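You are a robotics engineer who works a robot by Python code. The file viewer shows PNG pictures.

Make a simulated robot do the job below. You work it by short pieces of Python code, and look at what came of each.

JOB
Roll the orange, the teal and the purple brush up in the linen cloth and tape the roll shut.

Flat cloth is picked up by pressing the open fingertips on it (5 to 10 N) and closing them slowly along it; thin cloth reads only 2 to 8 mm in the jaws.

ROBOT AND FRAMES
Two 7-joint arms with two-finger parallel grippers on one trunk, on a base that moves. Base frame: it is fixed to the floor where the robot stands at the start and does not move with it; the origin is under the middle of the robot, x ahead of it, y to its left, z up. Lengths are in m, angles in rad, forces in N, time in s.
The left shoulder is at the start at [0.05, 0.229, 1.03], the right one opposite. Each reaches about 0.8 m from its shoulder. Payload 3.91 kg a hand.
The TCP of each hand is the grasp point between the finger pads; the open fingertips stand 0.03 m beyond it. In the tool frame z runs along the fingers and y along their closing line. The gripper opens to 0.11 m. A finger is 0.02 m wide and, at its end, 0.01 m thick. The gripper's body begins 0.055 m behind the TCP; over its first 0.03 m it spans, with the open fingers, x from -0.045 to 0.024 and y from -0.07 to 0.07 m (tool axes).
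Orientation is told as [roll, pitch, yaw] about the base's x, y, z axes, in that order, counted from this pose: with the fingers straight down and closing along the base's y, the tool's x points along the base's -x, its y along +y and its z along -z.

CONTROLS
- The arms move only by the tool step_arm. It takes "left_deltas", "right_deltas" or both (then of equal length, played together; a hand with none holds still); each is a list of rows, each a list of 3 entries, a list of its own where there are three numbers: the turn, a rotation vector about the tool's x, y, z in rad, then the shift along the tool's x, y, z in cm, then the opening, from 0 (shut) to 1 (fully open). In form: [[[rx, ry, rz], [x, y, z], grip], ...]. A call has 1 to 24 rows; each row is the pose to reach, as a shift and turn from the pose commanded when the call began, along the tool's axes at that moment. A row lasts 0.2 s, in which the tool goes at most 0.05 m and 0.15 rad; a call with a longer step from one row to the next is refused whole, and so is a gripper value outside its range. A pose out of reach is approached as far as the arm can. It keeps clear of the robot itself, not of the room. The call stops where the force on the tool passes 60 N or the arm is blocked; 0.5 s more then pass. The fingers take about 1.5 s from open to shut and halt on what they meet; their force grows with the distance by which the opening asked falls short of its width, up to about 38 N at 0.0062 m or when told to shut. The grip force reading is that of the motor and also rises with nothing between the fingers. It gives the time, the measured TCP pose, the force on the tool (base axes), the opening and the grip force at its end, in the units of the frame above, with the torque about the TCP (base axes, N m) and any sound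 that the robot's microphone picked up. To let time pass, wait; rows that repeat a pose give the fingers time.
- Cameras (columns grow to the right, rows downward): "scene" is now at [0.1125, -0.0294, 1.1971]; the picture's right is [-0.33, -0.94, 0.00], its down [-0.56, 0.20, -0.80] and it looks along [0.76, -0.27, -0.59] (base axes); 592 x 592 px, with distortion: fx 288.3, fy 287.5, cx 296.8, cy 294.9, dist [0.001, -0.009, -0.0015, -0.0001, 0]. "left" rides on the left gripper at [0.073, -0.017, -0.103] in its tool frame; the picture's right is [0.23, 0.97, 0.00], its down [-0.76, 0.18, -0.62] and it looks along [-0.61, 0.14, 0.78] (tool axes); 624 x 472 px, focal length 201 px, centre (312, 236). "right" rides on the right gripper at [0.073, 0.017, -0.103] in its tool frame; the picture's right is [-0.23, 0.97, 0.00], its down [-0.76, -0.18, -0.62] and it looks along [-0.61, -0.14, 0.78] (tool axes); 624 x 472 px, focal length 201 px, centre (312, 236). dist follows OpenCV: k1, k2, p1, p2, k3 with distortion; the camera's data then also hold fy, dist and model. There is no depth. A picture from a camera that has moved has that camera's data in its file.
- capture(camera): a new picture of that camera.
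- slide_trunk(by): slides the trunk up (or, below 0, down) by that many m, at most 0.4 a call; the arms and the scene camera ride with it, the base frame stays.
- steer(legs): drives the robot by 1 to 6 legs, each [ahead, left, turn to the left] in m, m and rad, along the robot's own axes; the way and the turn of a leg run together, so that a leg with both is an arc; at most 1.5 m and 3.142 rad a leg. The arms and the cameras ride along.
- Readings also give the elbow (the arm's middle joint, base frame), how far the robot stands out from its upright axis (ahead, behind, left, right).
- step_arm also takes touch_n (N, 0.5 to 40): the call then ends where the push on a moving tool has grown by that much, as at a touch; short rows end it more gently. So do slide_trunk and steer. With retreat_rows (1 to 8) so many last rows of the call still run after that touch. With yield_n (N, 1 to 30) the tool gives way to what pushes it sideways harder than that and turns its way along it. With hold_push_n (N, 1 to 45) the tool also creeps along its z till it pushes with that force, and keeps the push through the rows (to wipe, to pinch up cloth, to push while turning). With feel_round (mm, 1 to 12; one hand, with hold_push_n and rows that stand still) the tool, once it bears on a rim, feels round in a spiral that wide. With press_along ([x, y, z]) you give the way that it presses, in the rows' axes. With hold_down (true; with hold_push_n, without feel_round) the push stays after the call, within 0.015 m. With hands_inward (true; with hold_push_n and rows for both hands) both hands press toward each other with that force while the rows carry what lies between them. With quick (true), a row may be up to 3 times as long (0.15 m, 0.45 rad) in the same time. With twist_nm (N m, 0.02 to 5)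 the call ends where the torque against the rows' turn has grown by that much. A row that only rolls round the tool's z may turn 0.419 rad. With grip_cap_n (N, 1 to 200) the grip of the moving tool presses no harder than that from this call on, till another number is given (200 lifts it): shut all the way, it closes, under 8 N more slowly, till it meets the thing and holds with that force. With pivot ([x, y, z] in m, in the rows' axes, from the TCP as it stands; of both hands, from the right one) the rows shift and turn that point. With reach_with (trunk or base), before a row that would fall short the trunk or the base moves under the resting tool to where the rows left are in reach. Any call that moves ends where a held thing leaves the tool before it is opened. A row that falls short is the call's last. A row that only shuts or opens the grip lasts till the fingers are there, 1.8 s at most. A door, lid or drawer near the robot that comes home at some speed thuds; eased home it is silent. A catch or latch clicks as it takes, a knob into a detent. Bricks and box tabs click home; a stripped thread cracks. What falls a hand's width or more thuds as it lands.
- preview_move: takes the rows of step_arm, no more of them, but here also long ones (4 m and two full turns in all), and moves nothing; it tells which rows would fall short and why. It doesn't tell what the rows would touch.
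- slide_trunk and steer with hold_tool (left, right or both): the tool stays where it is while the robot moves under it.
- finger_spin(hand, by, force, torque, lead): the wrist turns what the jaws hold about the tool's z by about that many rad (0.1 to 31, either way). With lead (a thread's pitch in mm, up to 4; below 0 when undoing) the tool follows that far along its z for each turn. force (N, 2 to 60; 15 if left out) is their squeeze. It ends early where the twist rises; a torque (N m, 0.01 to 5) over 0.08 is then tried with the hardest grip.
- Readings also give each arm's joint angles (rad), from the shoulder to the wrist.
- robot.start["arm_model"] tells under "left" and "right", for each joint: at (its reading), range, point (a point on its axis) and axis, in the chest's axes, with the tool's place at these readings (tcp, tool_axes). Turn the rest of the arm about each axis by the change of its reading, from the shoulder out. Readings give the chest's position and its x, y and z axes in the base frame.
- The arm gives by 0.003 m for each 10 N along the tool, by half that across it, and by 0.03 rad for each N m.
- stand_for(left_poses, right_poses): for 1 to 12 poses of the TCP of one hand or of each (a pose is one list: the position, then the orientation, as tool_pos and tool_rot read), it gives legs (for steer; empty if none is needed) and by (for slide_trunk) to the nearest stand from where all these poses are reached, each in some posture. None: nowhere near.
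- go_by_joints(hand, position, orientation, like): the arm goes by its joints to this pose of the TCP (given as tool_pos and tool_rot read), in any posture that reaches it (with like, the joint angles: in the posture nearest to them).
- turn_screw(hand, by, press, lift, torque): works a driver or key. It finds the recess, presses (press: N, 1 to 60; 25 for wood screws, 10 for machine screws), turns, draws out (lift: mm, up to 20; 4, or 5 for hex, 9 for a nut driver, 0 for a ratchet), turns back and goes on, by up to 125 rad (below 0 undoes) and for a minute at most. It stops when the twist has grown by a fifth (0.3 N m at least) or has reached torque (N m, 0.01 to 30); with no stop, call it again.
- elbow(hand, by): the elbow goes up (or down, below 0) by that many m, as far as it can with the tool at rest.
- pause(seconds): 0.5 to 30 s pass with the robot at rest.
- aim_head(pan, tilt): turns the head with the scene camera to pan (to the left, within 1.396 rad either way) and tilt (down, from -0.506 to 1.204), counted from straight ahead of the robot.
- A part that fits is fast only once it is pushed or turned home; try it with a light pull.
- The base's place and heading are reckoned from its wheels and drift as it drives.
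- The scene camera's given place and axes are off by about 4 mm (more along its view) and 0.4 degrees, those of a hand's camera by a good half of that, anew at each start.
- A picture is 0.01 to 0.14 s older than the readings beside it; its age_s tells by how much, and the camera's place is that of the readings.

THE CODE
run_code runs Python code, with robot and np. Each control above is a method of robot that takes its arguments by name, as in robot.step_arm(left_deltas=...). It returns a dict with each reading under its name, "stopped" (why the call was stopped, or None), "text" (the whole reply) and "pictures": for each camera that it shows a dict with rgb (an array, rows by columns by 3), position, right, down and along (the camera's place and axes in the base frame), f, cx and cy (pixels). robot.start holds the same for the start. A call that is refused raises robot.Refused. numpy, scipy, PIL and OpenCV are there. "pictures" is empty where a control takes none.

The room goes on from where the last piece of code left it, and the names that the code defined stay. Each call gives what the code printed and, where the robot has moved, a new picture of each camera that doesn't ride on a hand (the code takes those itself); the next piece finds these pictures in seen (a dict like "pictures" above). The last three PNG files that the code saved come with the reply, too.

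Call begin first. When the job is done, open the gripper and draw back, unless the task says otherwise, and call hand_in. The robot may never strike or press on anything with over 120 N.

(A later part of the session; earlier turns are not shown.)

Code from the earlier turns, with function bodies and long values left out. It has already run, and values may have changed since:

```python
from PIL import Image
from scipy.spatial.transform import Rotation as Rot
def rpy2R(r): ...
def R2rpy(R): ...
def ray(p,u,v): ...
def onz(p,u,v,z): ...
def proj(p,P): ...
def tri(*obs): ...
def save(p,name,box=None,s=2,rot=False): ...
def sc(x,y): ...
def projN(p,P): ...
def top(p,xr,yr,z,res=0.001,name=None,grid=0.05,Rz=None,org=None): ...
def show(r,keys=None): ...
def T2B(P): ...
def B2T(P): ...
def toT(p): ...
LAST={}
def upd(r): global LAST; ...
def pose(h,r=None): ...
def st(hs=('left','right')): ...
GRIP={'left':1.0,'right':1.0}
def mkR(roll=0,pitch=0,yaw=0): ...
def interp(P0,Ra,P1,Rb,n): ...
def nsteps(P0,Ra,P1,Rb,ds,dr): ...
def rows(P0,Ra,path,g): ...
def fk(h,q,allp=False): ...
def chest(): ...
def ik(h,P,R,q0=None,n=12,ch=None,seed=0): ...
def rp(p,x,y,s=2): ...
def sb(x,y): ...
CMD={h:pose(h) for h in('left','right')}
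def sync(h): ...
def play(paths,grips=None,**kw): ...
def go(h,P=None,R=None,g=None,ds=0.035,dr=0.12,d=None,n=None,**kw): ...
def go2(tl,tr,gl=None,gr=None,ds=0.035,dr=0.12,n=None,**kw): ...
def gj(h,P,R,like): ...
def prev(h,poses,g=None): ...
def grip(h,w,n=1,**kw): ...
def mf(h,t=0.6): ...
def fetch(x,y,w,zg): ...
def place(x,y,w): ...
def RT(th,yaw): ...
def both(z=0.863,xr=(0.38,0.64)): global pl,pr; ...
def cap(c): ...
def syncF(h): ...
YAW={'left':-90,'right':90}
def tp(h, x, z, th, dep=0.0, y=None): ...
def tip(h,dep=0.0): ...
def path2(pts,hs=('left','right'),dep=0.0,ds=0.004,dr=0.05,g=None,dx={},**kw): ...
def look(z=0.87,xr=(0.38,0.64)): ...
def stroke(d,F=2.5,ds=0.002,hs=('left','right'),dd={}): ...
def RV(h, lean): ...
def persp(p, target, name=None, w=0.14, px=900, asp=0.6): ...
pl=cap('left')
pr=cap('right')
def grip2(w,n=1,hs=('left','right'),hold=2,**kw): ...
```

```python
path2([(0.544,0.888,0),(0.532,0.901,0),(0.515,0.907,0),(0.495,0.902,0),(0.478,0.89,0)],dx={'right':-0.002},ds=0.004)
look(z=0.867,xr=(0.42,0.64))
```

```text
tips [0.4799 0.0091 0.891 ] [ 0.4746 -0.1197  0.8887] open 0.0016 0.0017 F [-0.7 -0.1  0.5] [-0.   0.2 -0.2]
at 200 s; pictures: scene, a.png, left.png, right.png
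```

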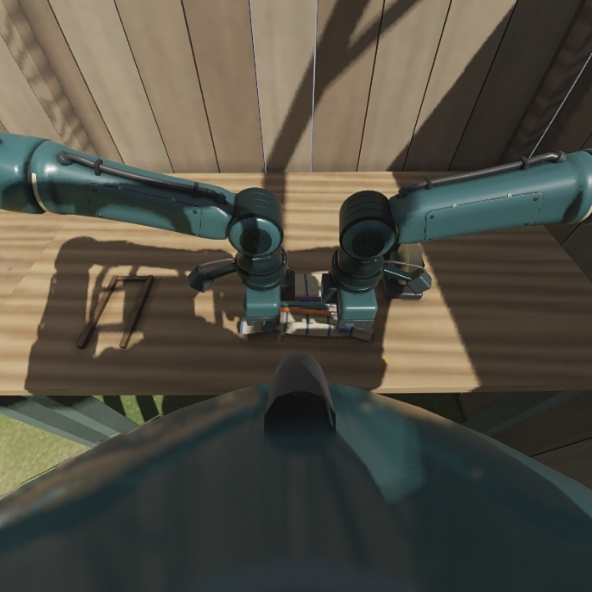

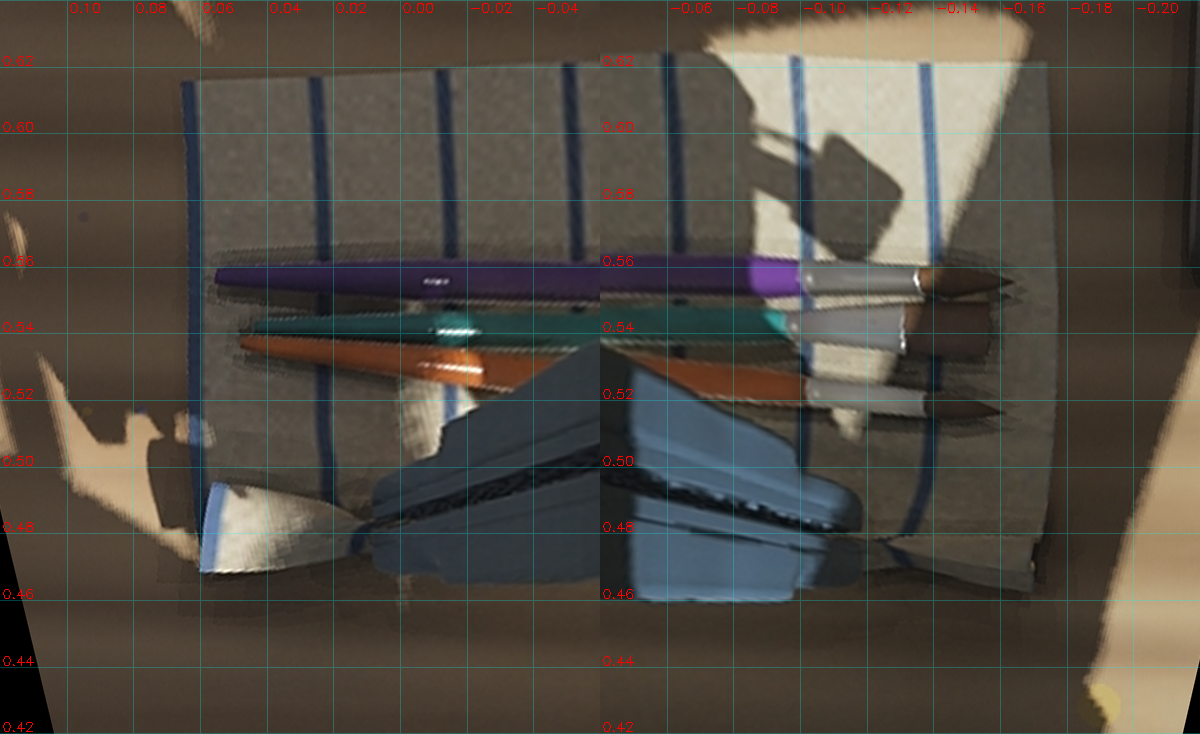

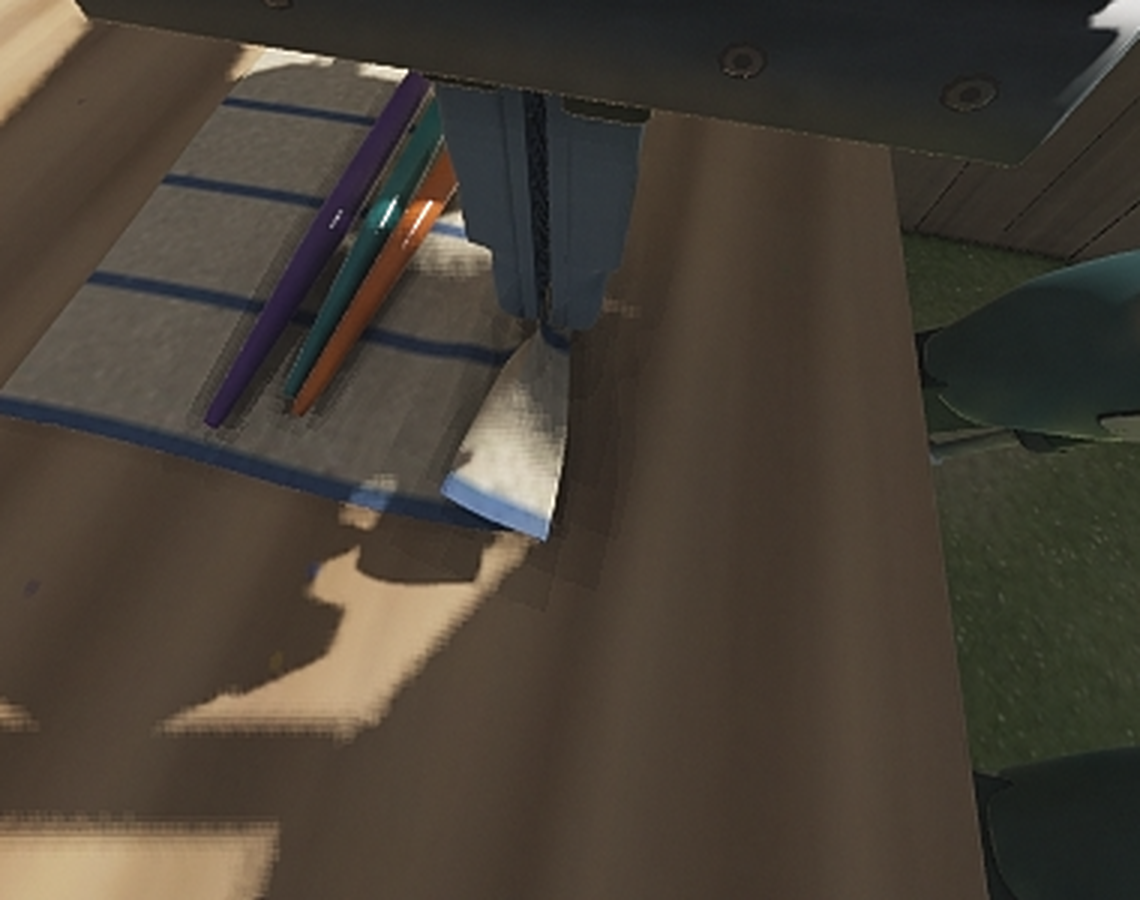

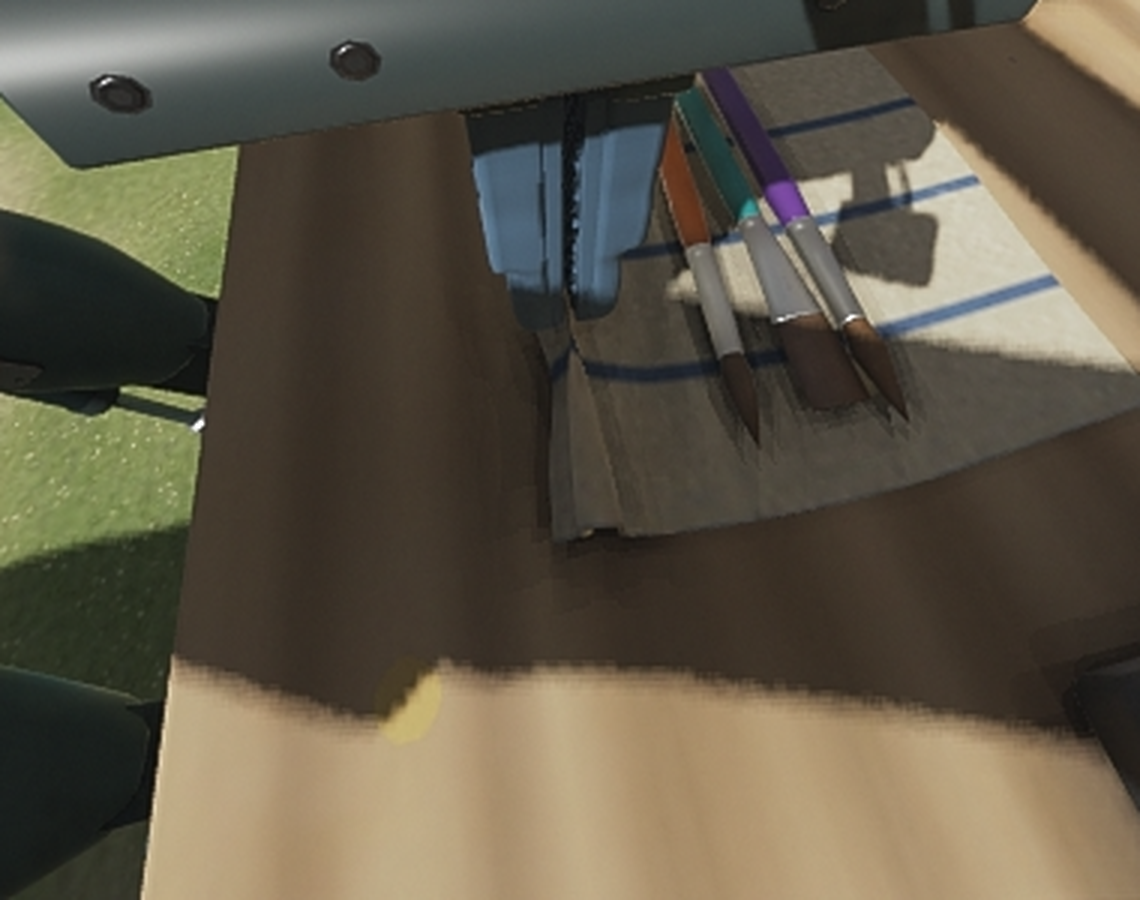

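```python
path2([(0.455,0.886,15),(0.43,0.884,25)],dx={'right':-0.002},ds=0.003)
path2([(0.432,0.876,25),(0.437,0.869,20)],dx={'right':-0.002},ds=0.002)
grip2(0.016,n=4)
path2([(0.44,0.89,15),(0.46,0.92,0)],ds=0.006)
grip2(0.06,hold=0)
look(z=0.864,xr=(0.38,0.62))
```

```text
tips [0.4618 0.009  0.9205] [ 0.4591 -0.1206  0.9194] open 0.0602 0.0602 F [-0.2 -0.4 -0.3] [-0.5  0.1  0.4]
at 211 s; pictures: scene, a.png, left.png, right.png
```

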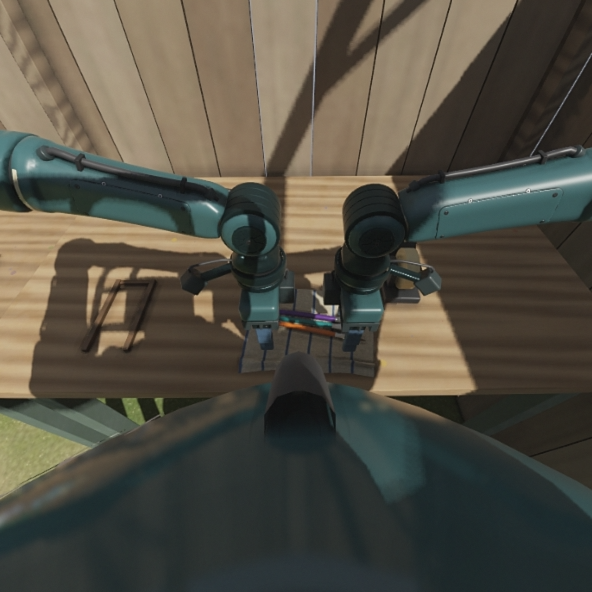

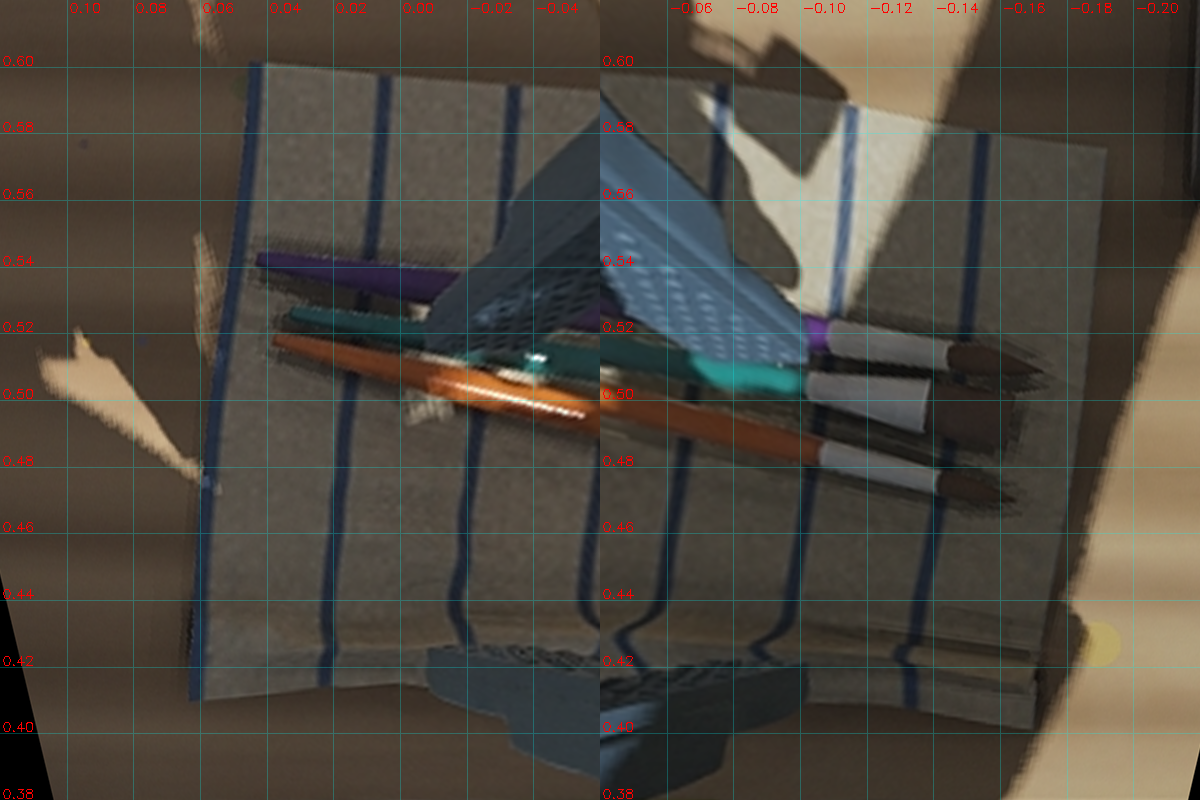

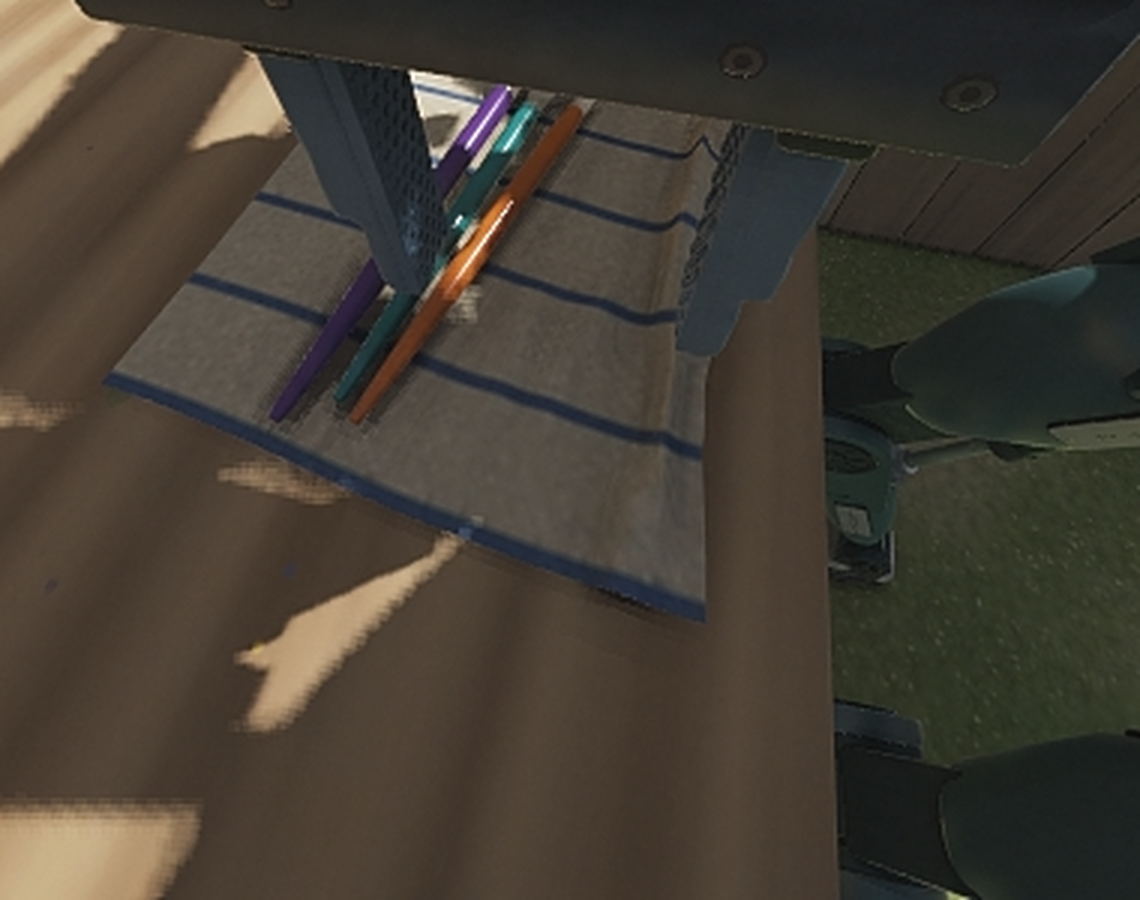

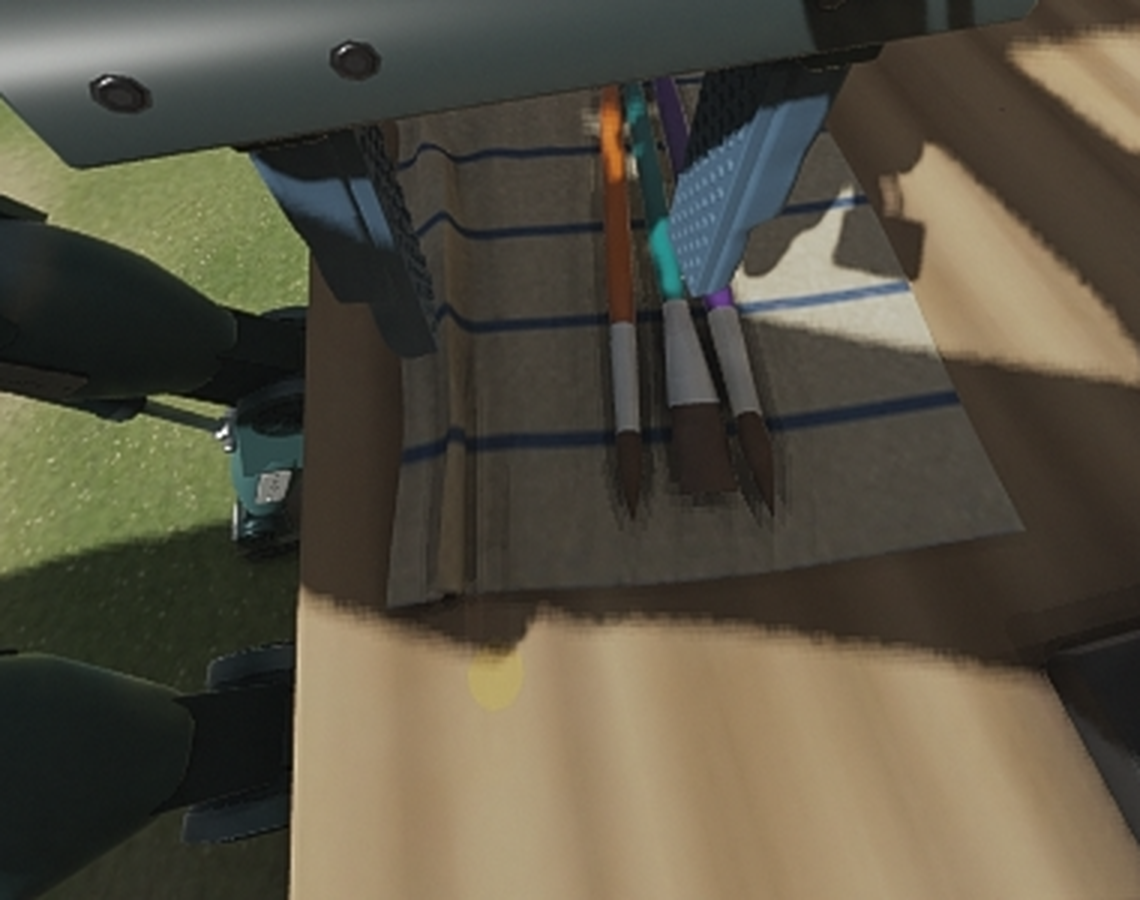

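```python
YY={'left':0.012,'right':-0.118}
grip2(0.018,hold=0)
path2([(0.431,0.88,0)],dx={'right':-0.005},ds=0.01)
path2([(0.431,0.863,0)],dx={'right':-0.005},ds=0.005)
r=play({h:[CMD[h]]*7 for h in CMD},hold_push_n=2.5)
for h in CMD: syncF(h)
W={'left':0.012,'right':0.022};n=10
r=play({h:[(CMD[h][0]+[-W[h]/2*k/n,0,0],CMD[h][1]) for k in range(1,n+1)] for h in CMD},{h:[(0.018+W[h]*k/n)/0.11 for k in range(1,n+1)] for h in CMD},hold_push_n=2.5)
for h in CMD: syncF(h)
st()
path2([(0.425,0.885,0),(0.49,0.93,0)],ds=0.012)
grip2(0.1,hold=0)
look(z=0.864,xr=(0.38,0.62))
```

```text
left pos [0.4253 0.0102 0.891 ] rpy [ 0.     0.005 -1.566] F [-0.6  0.4  3.4] M [-0.02  0.03  0.02] open 0.0289 gf 0.5
right pos [ 0.4144 -0.1179  0.8904] rpy [1.000e-03 1.000e-03 1.571e+00] F [ 1.2 -0.3  2.6] M [ 0.    0.   -0.01] open 0.0399 gf 0.2
  t 220.7 stopped None
tips [0.4913 0.014  0.9295] [ 0.4889 -0.1174  0.9309] open 0.0995 0.0992 F [-0.5 -0.3  0.3] [-0.7 -0.5 -0.3]
at 224 s; pictures: scene, a.png, left.png, right.png
```

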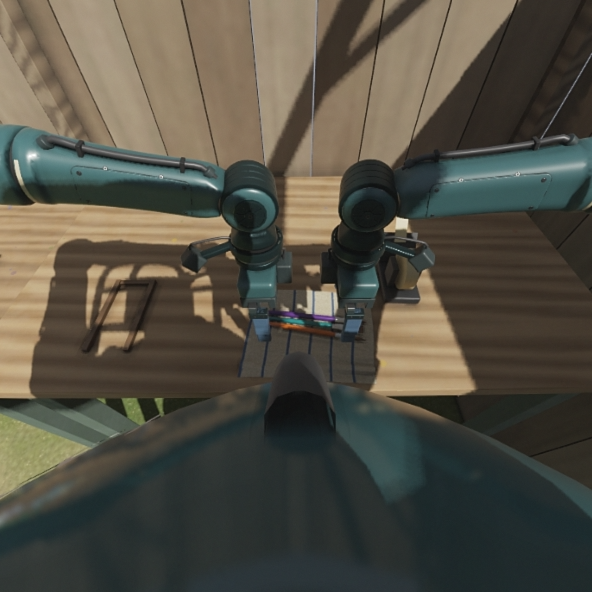

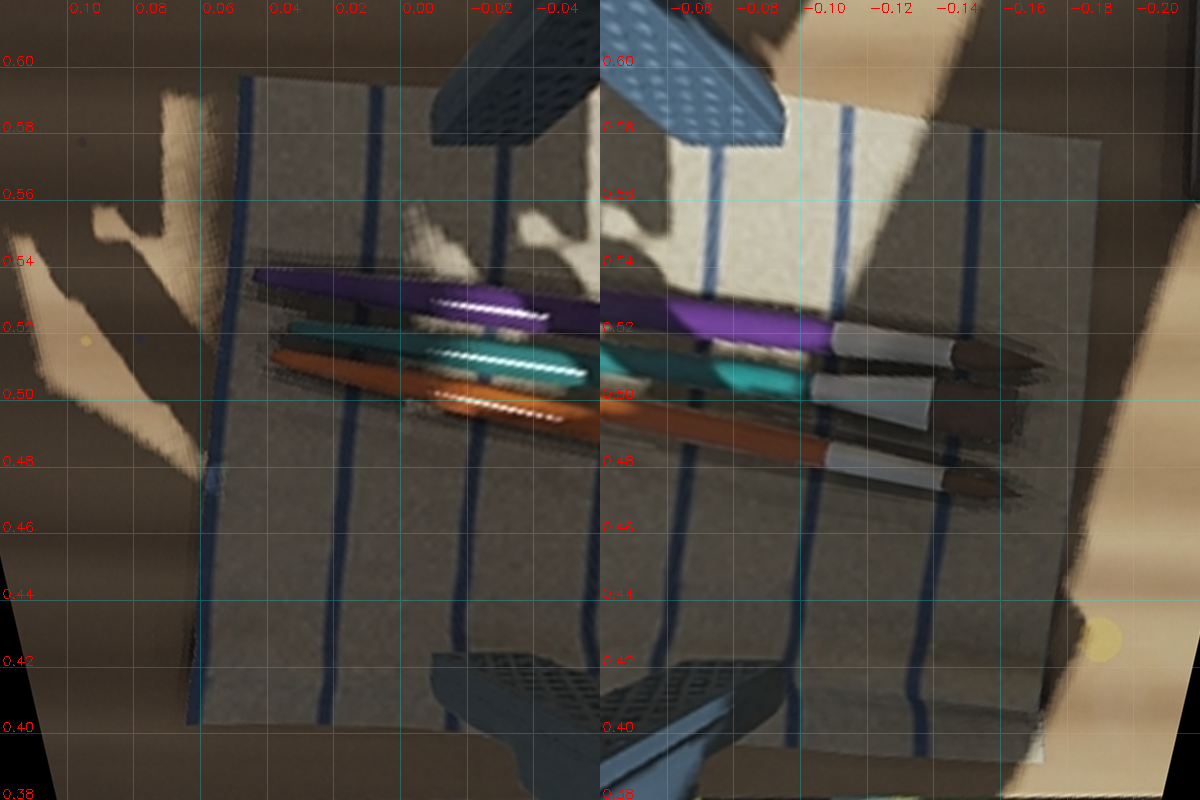

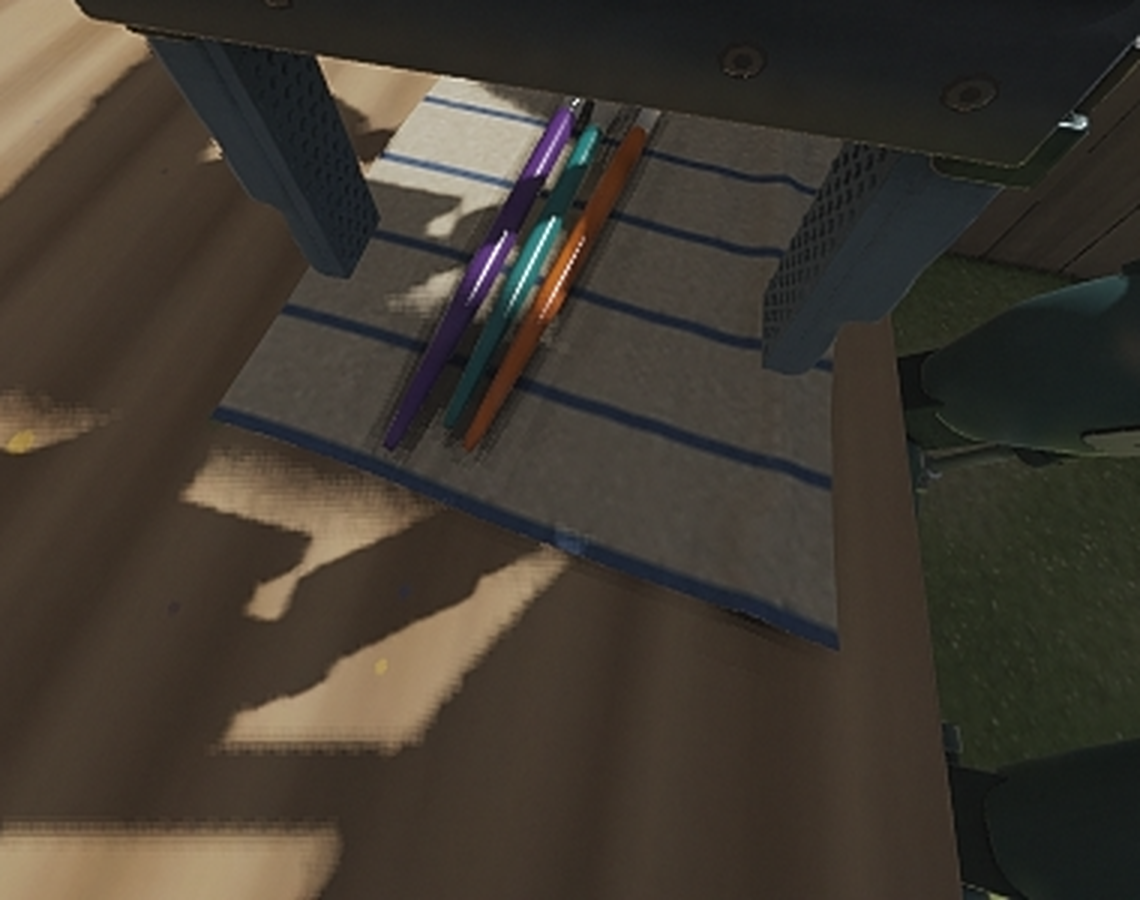

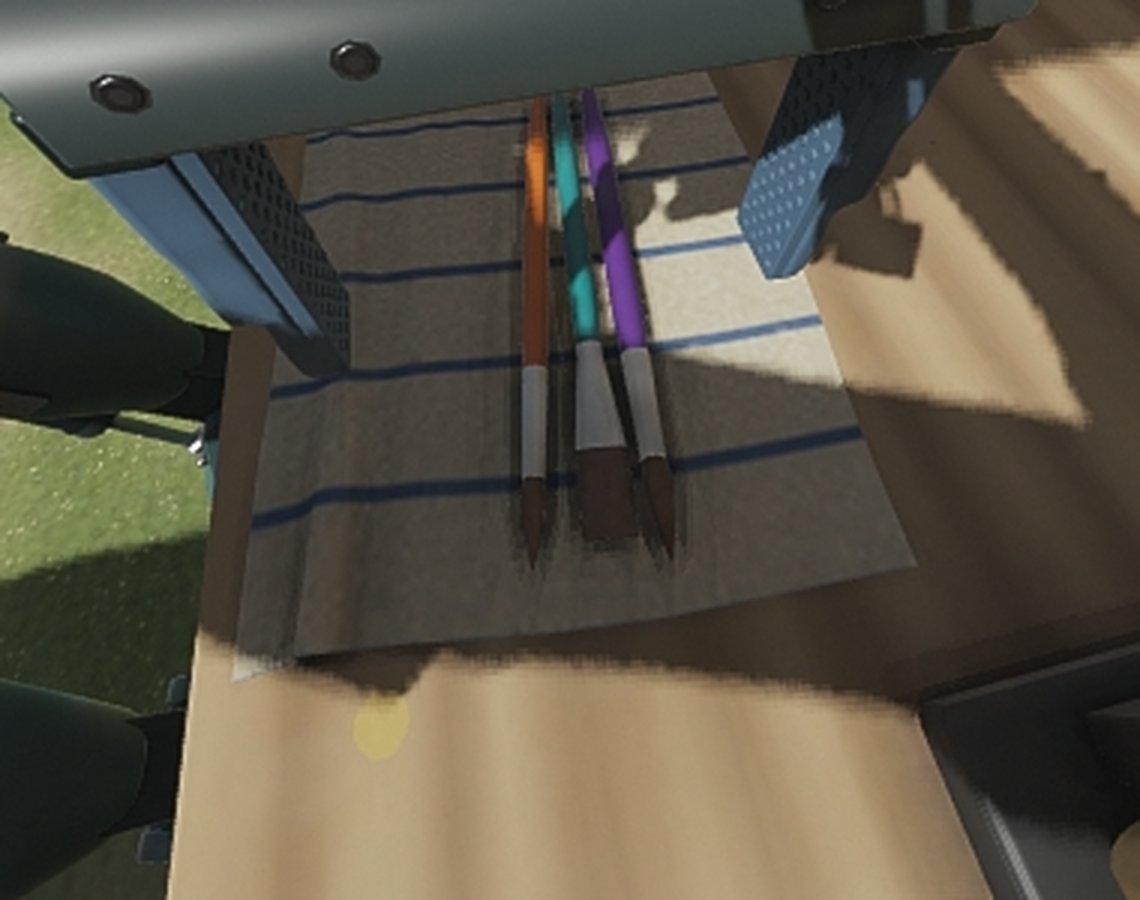

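```python
def pair(cx,cy,z,ang,sep=0.13,th=0):
    Rz=Rot.from_euler('z',np.radians(ang)).as_matrix();out=[]
    for h,s in(('left',1),('right',-1)):
        R=Rz@RT(th,YAW[h]);out.append((np.array([cx,cy,z])+Rz@[0,s*sep/2,0]-0.03*R[:,2],R))
    return out
go2(*pair(0.506,-0.064,0.885,-4.7),ds=0.015)
go2(*pair(0.506,-0.064,0.863,-4.7),ds=0.005)
r=play({h:[CMD[h]]*7 for h in CMD},hold_push_n=2.5)
for h in CMD: syncF(h)
T=pair(0.516,-0.034,0.86,0)
T=[(np.r_[P[:2],CMD[h][0][2]],R) for (P,R),h in zip(T,('left','right'))]
go2(*T,n=16,hold_push_n=2.5)
for h in CMD: syncF(h)
st()
YY={'left':0.031,'right':-0.099}
path2([(0.516,0.885,0),(0.53,0.93,0)],ds=0.012)
def both(z=0.863,xr=(0.38,0.64),yc=-0.034):
    global pl,pr
    pl=cap('left');pr=cap('right')
    a=top(pl,xr,(yc,yc+0.16),z,res=0.0003,grid=0.02);b=top(pr,xr,(yc-0.16,yc),z,res=0.0003,grid=0.02)
    Image.fromarray(np.hstack([a,b])).save('a.png')
    save(pl,'left.png',(120,0,500,300),3,True);save(pr,'right.png',(120,0,500,300),3,True)
look(z=0.864,xr=(0.38,0.62))
```

```text
left pos [0.5143 0.0311 0.8915] rpy [-1.000e-03 -2.000e-03 -1.576e+00] F [-0.2 -1.5  3.1] M [-0.    0.01  0.03] open 0.0995 gf 0.1
right pos [ 0.5167 -0.0975  0.8913] rpy [-1.000e-03  6.000e-03  1.572e+00] F [ 0.4 -1.   2.2] M [ 0.   -0.01  0.02] open 0.0992 gf 0.1
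  t 232.1 stopped None
tips [0.5301 0.0303 0.9316] [ 0.5305 -0.0998  0.9294] open 0.0995 0.0992 F [-0.2 -0.9  0.5] [-0.5  0.1  0.2]
at 234 s; pictures: scene, a.png, left.png, right.png
```

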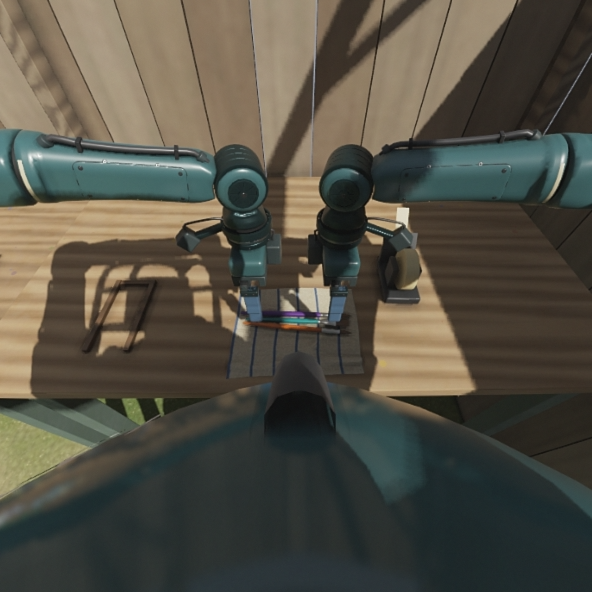

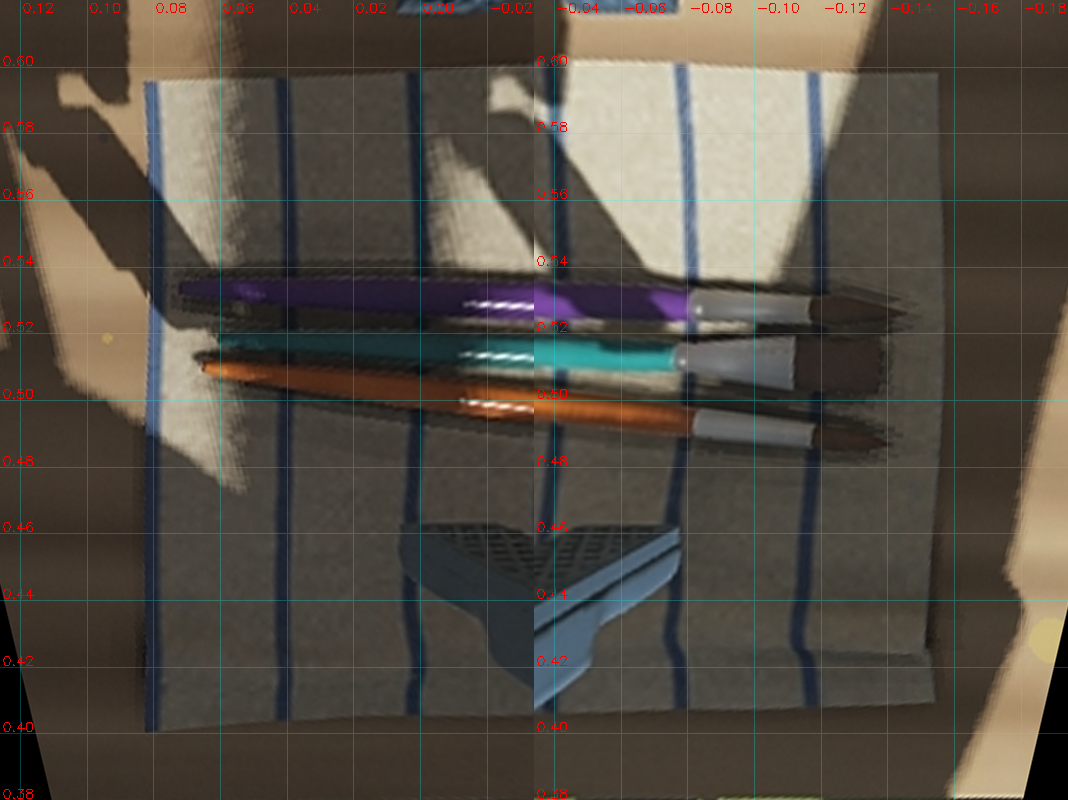

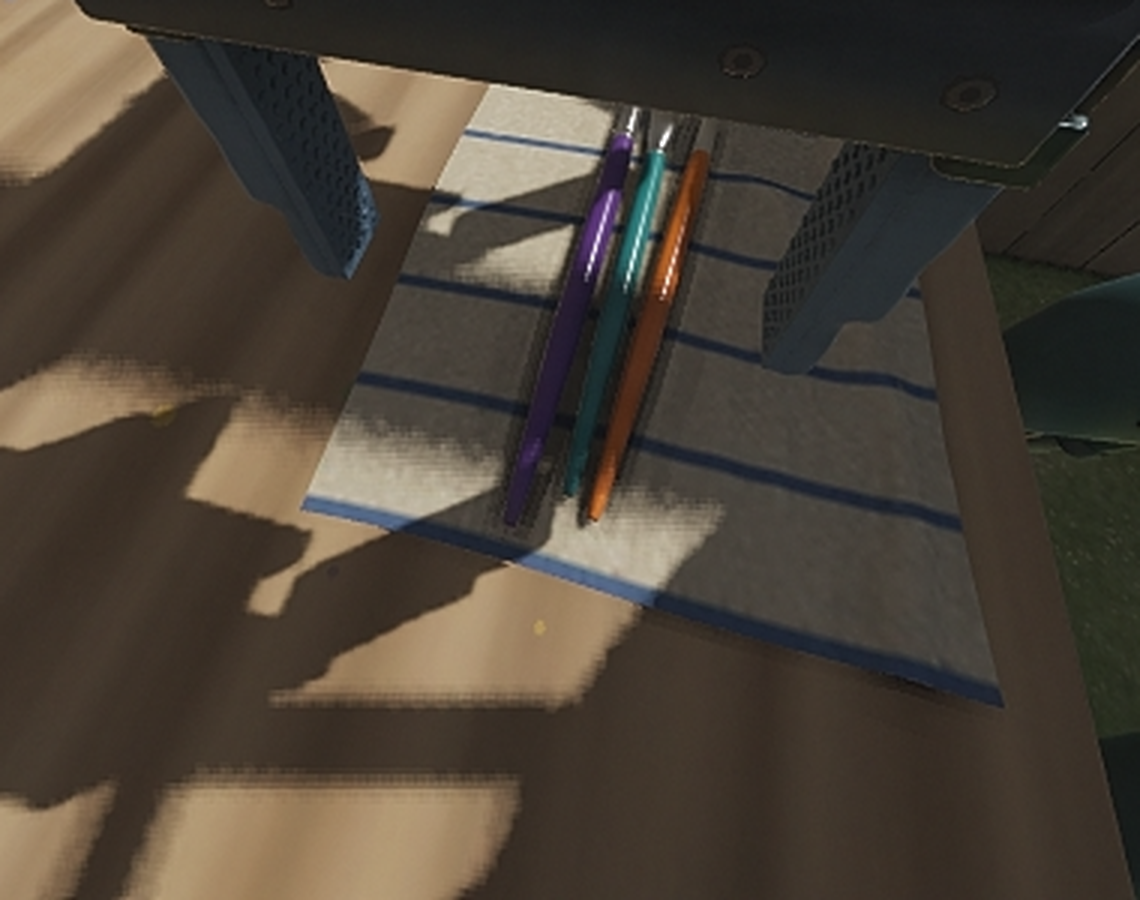

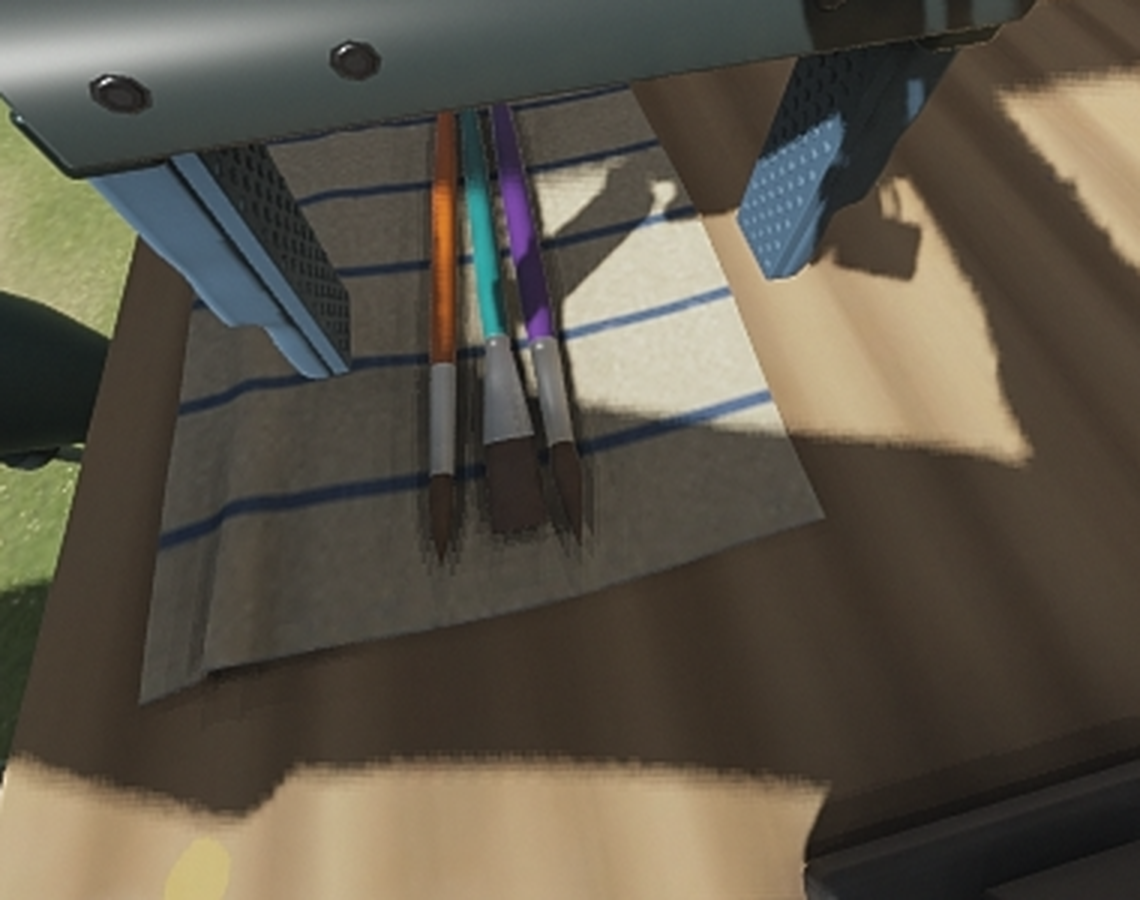

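```python
go('right',*tp('right',0.48,0.98,0,y=-0.2))
Ry=Rot.from_euler('z',np.radians(-5)).as_matrix()@RT(0,-90)
go('left',[0.4925,-0.036,0.93],Ry,g=0.02/0.11);grip('left',0.02)
go('left',[0.4925,-0.036,0.906],Ry,ds=0.008)
p=cap('left');save(p,'left.png',(170,0,470,260),4,True)
go('left',[0.4925,-0.036,0.8935],Ry,ds=0.002,touch_n=4);st(['left'])
p=cap('left');save(p,'right.png',(170,0,470,260),4,True)
```

```text
STOP: stopped in row 6 (left hand): the force on the tool changed by as much as was asked; the commanded pose now lies on the row's line, as far along as the tool got
left pos [ 0.4926 -0.0364  0.8999] rpy [-0.002  0.003 -1.654] F [-0.1 -0.4  1.2] M [-0.03 -0.03  0.  ] open 0.0195 gf 0.0
  t 240.7 stopped stopped in row 6 (left hand): the force on the tool changed by as much as was asked; the commanded pose now lies on the row's line, as far along as the tool got
at 241 s; pictures: scene, left.png, right.png
```

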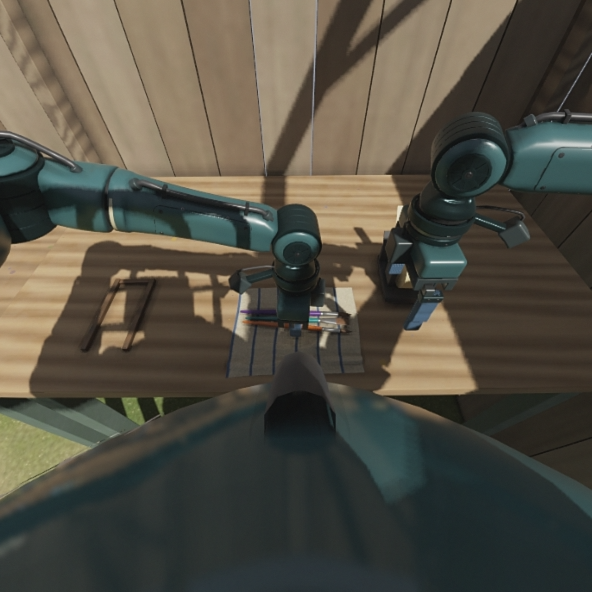

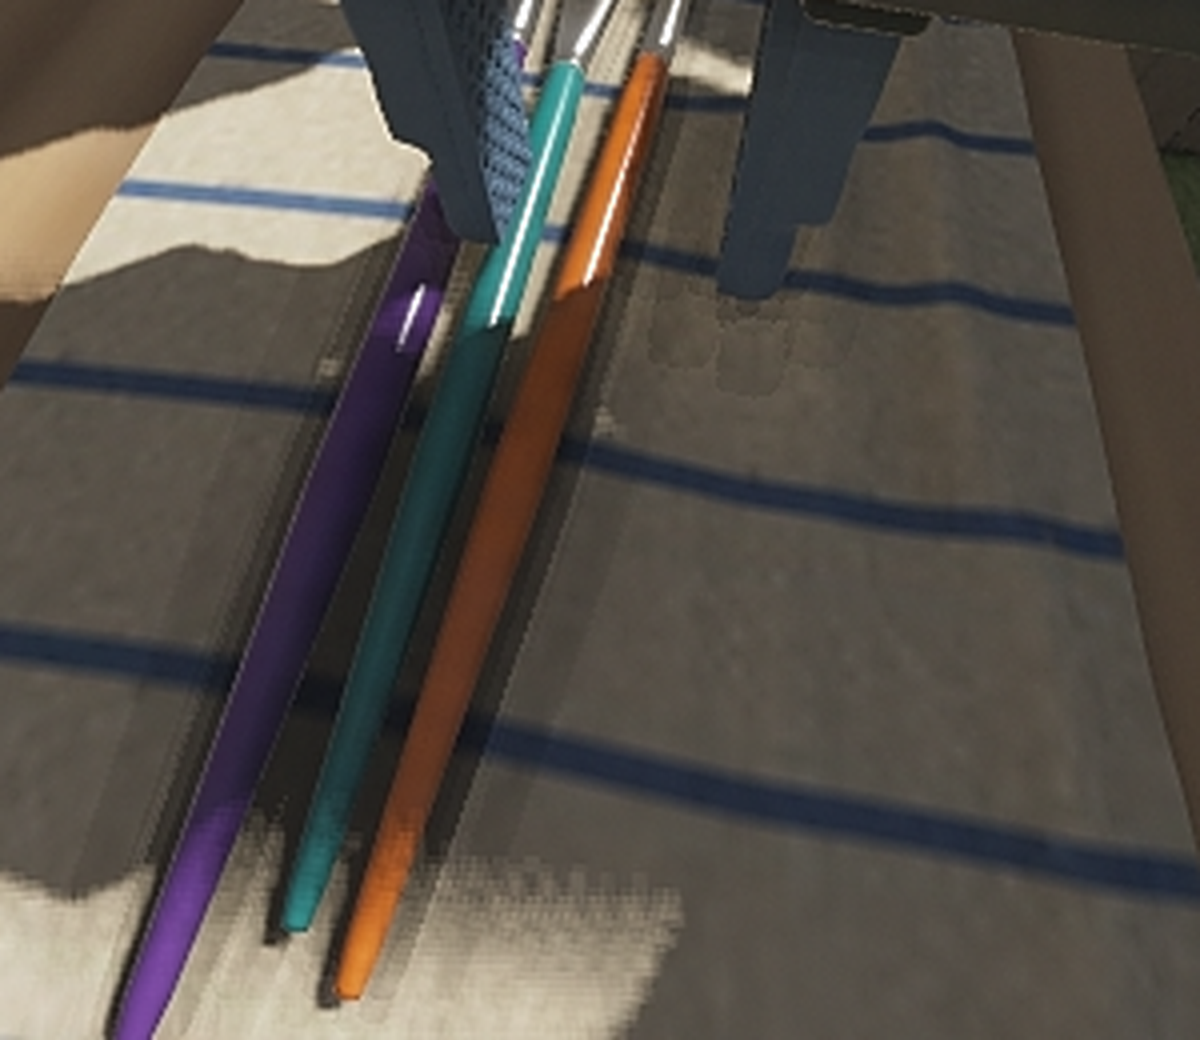

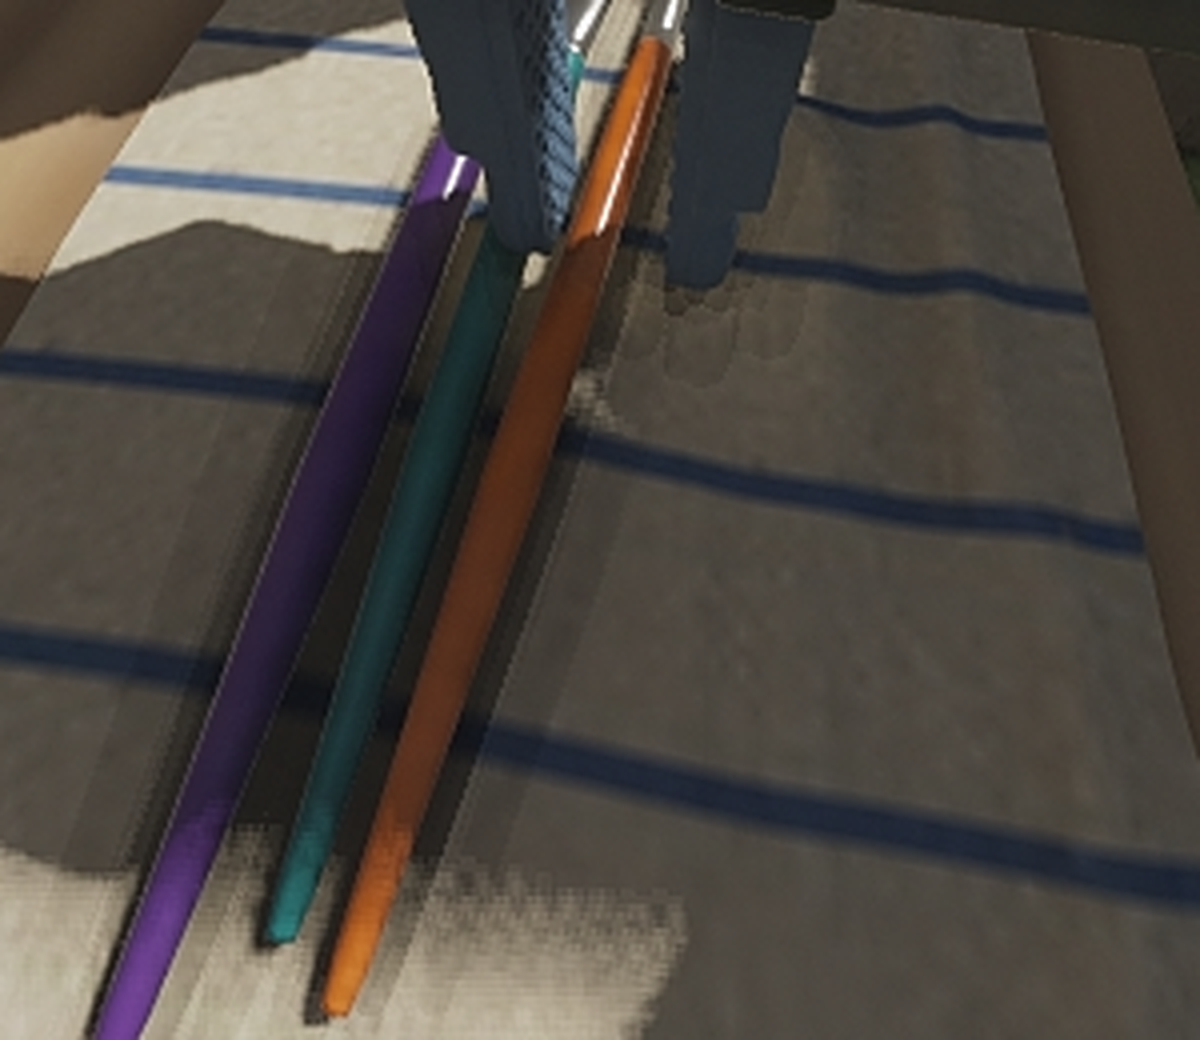

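```python
def settle(hs=('left','right'),tol=0.0015):
    for i in range(8):
        o=[LAST[h+'_opening'] for h in hs]
        upd(robot.pause(seconds=0.5))
        if all(abs(LAST[h+'_opening']-a)<0.0005 for h,a in zip(hs,o)): break
go('left',[0.4885,-0.036,0.904],Ry,n=2)
go('left',[0.4885,-0.036,0.9005],Ry,n=2)
r=play({'left':[CMD['left']]*4},hold_push_n=1.2);syncF('left');st(['left'])
stroke(-0.014,F=1.2,ds=0.0015,hs=('left',));st(['left'])
go('left',d=[0,0,0.012],n=2)
go('left',[0.486,-0.036,0.915],Ry)
p=cap('left');top(p,(0.44,0.62),(-0.1,0.1),0.866,res=0.0002,name='a.png',grid=0.01);
```

```text
left pos [ 0.4883 -0.0358  0.8995] rpy [-0.002  0.002 -1.655] F [0.1 0.  2.6] M [ 0.04 -0.   -0.02] open 0.0196 gf 0.0
  t 243.0 stopped None
left pos [ 0.4737 -0.0363  0.8984] rpy [-1.000e-03  3.000e-03 -1.655e+00] F [0.1 0.  1.3] M [-0.03 -0.01  0.  ] open 0.0197 gf 0.0
  t 245.5 stopped None
at 247 s; pictures: scene, a.png
```

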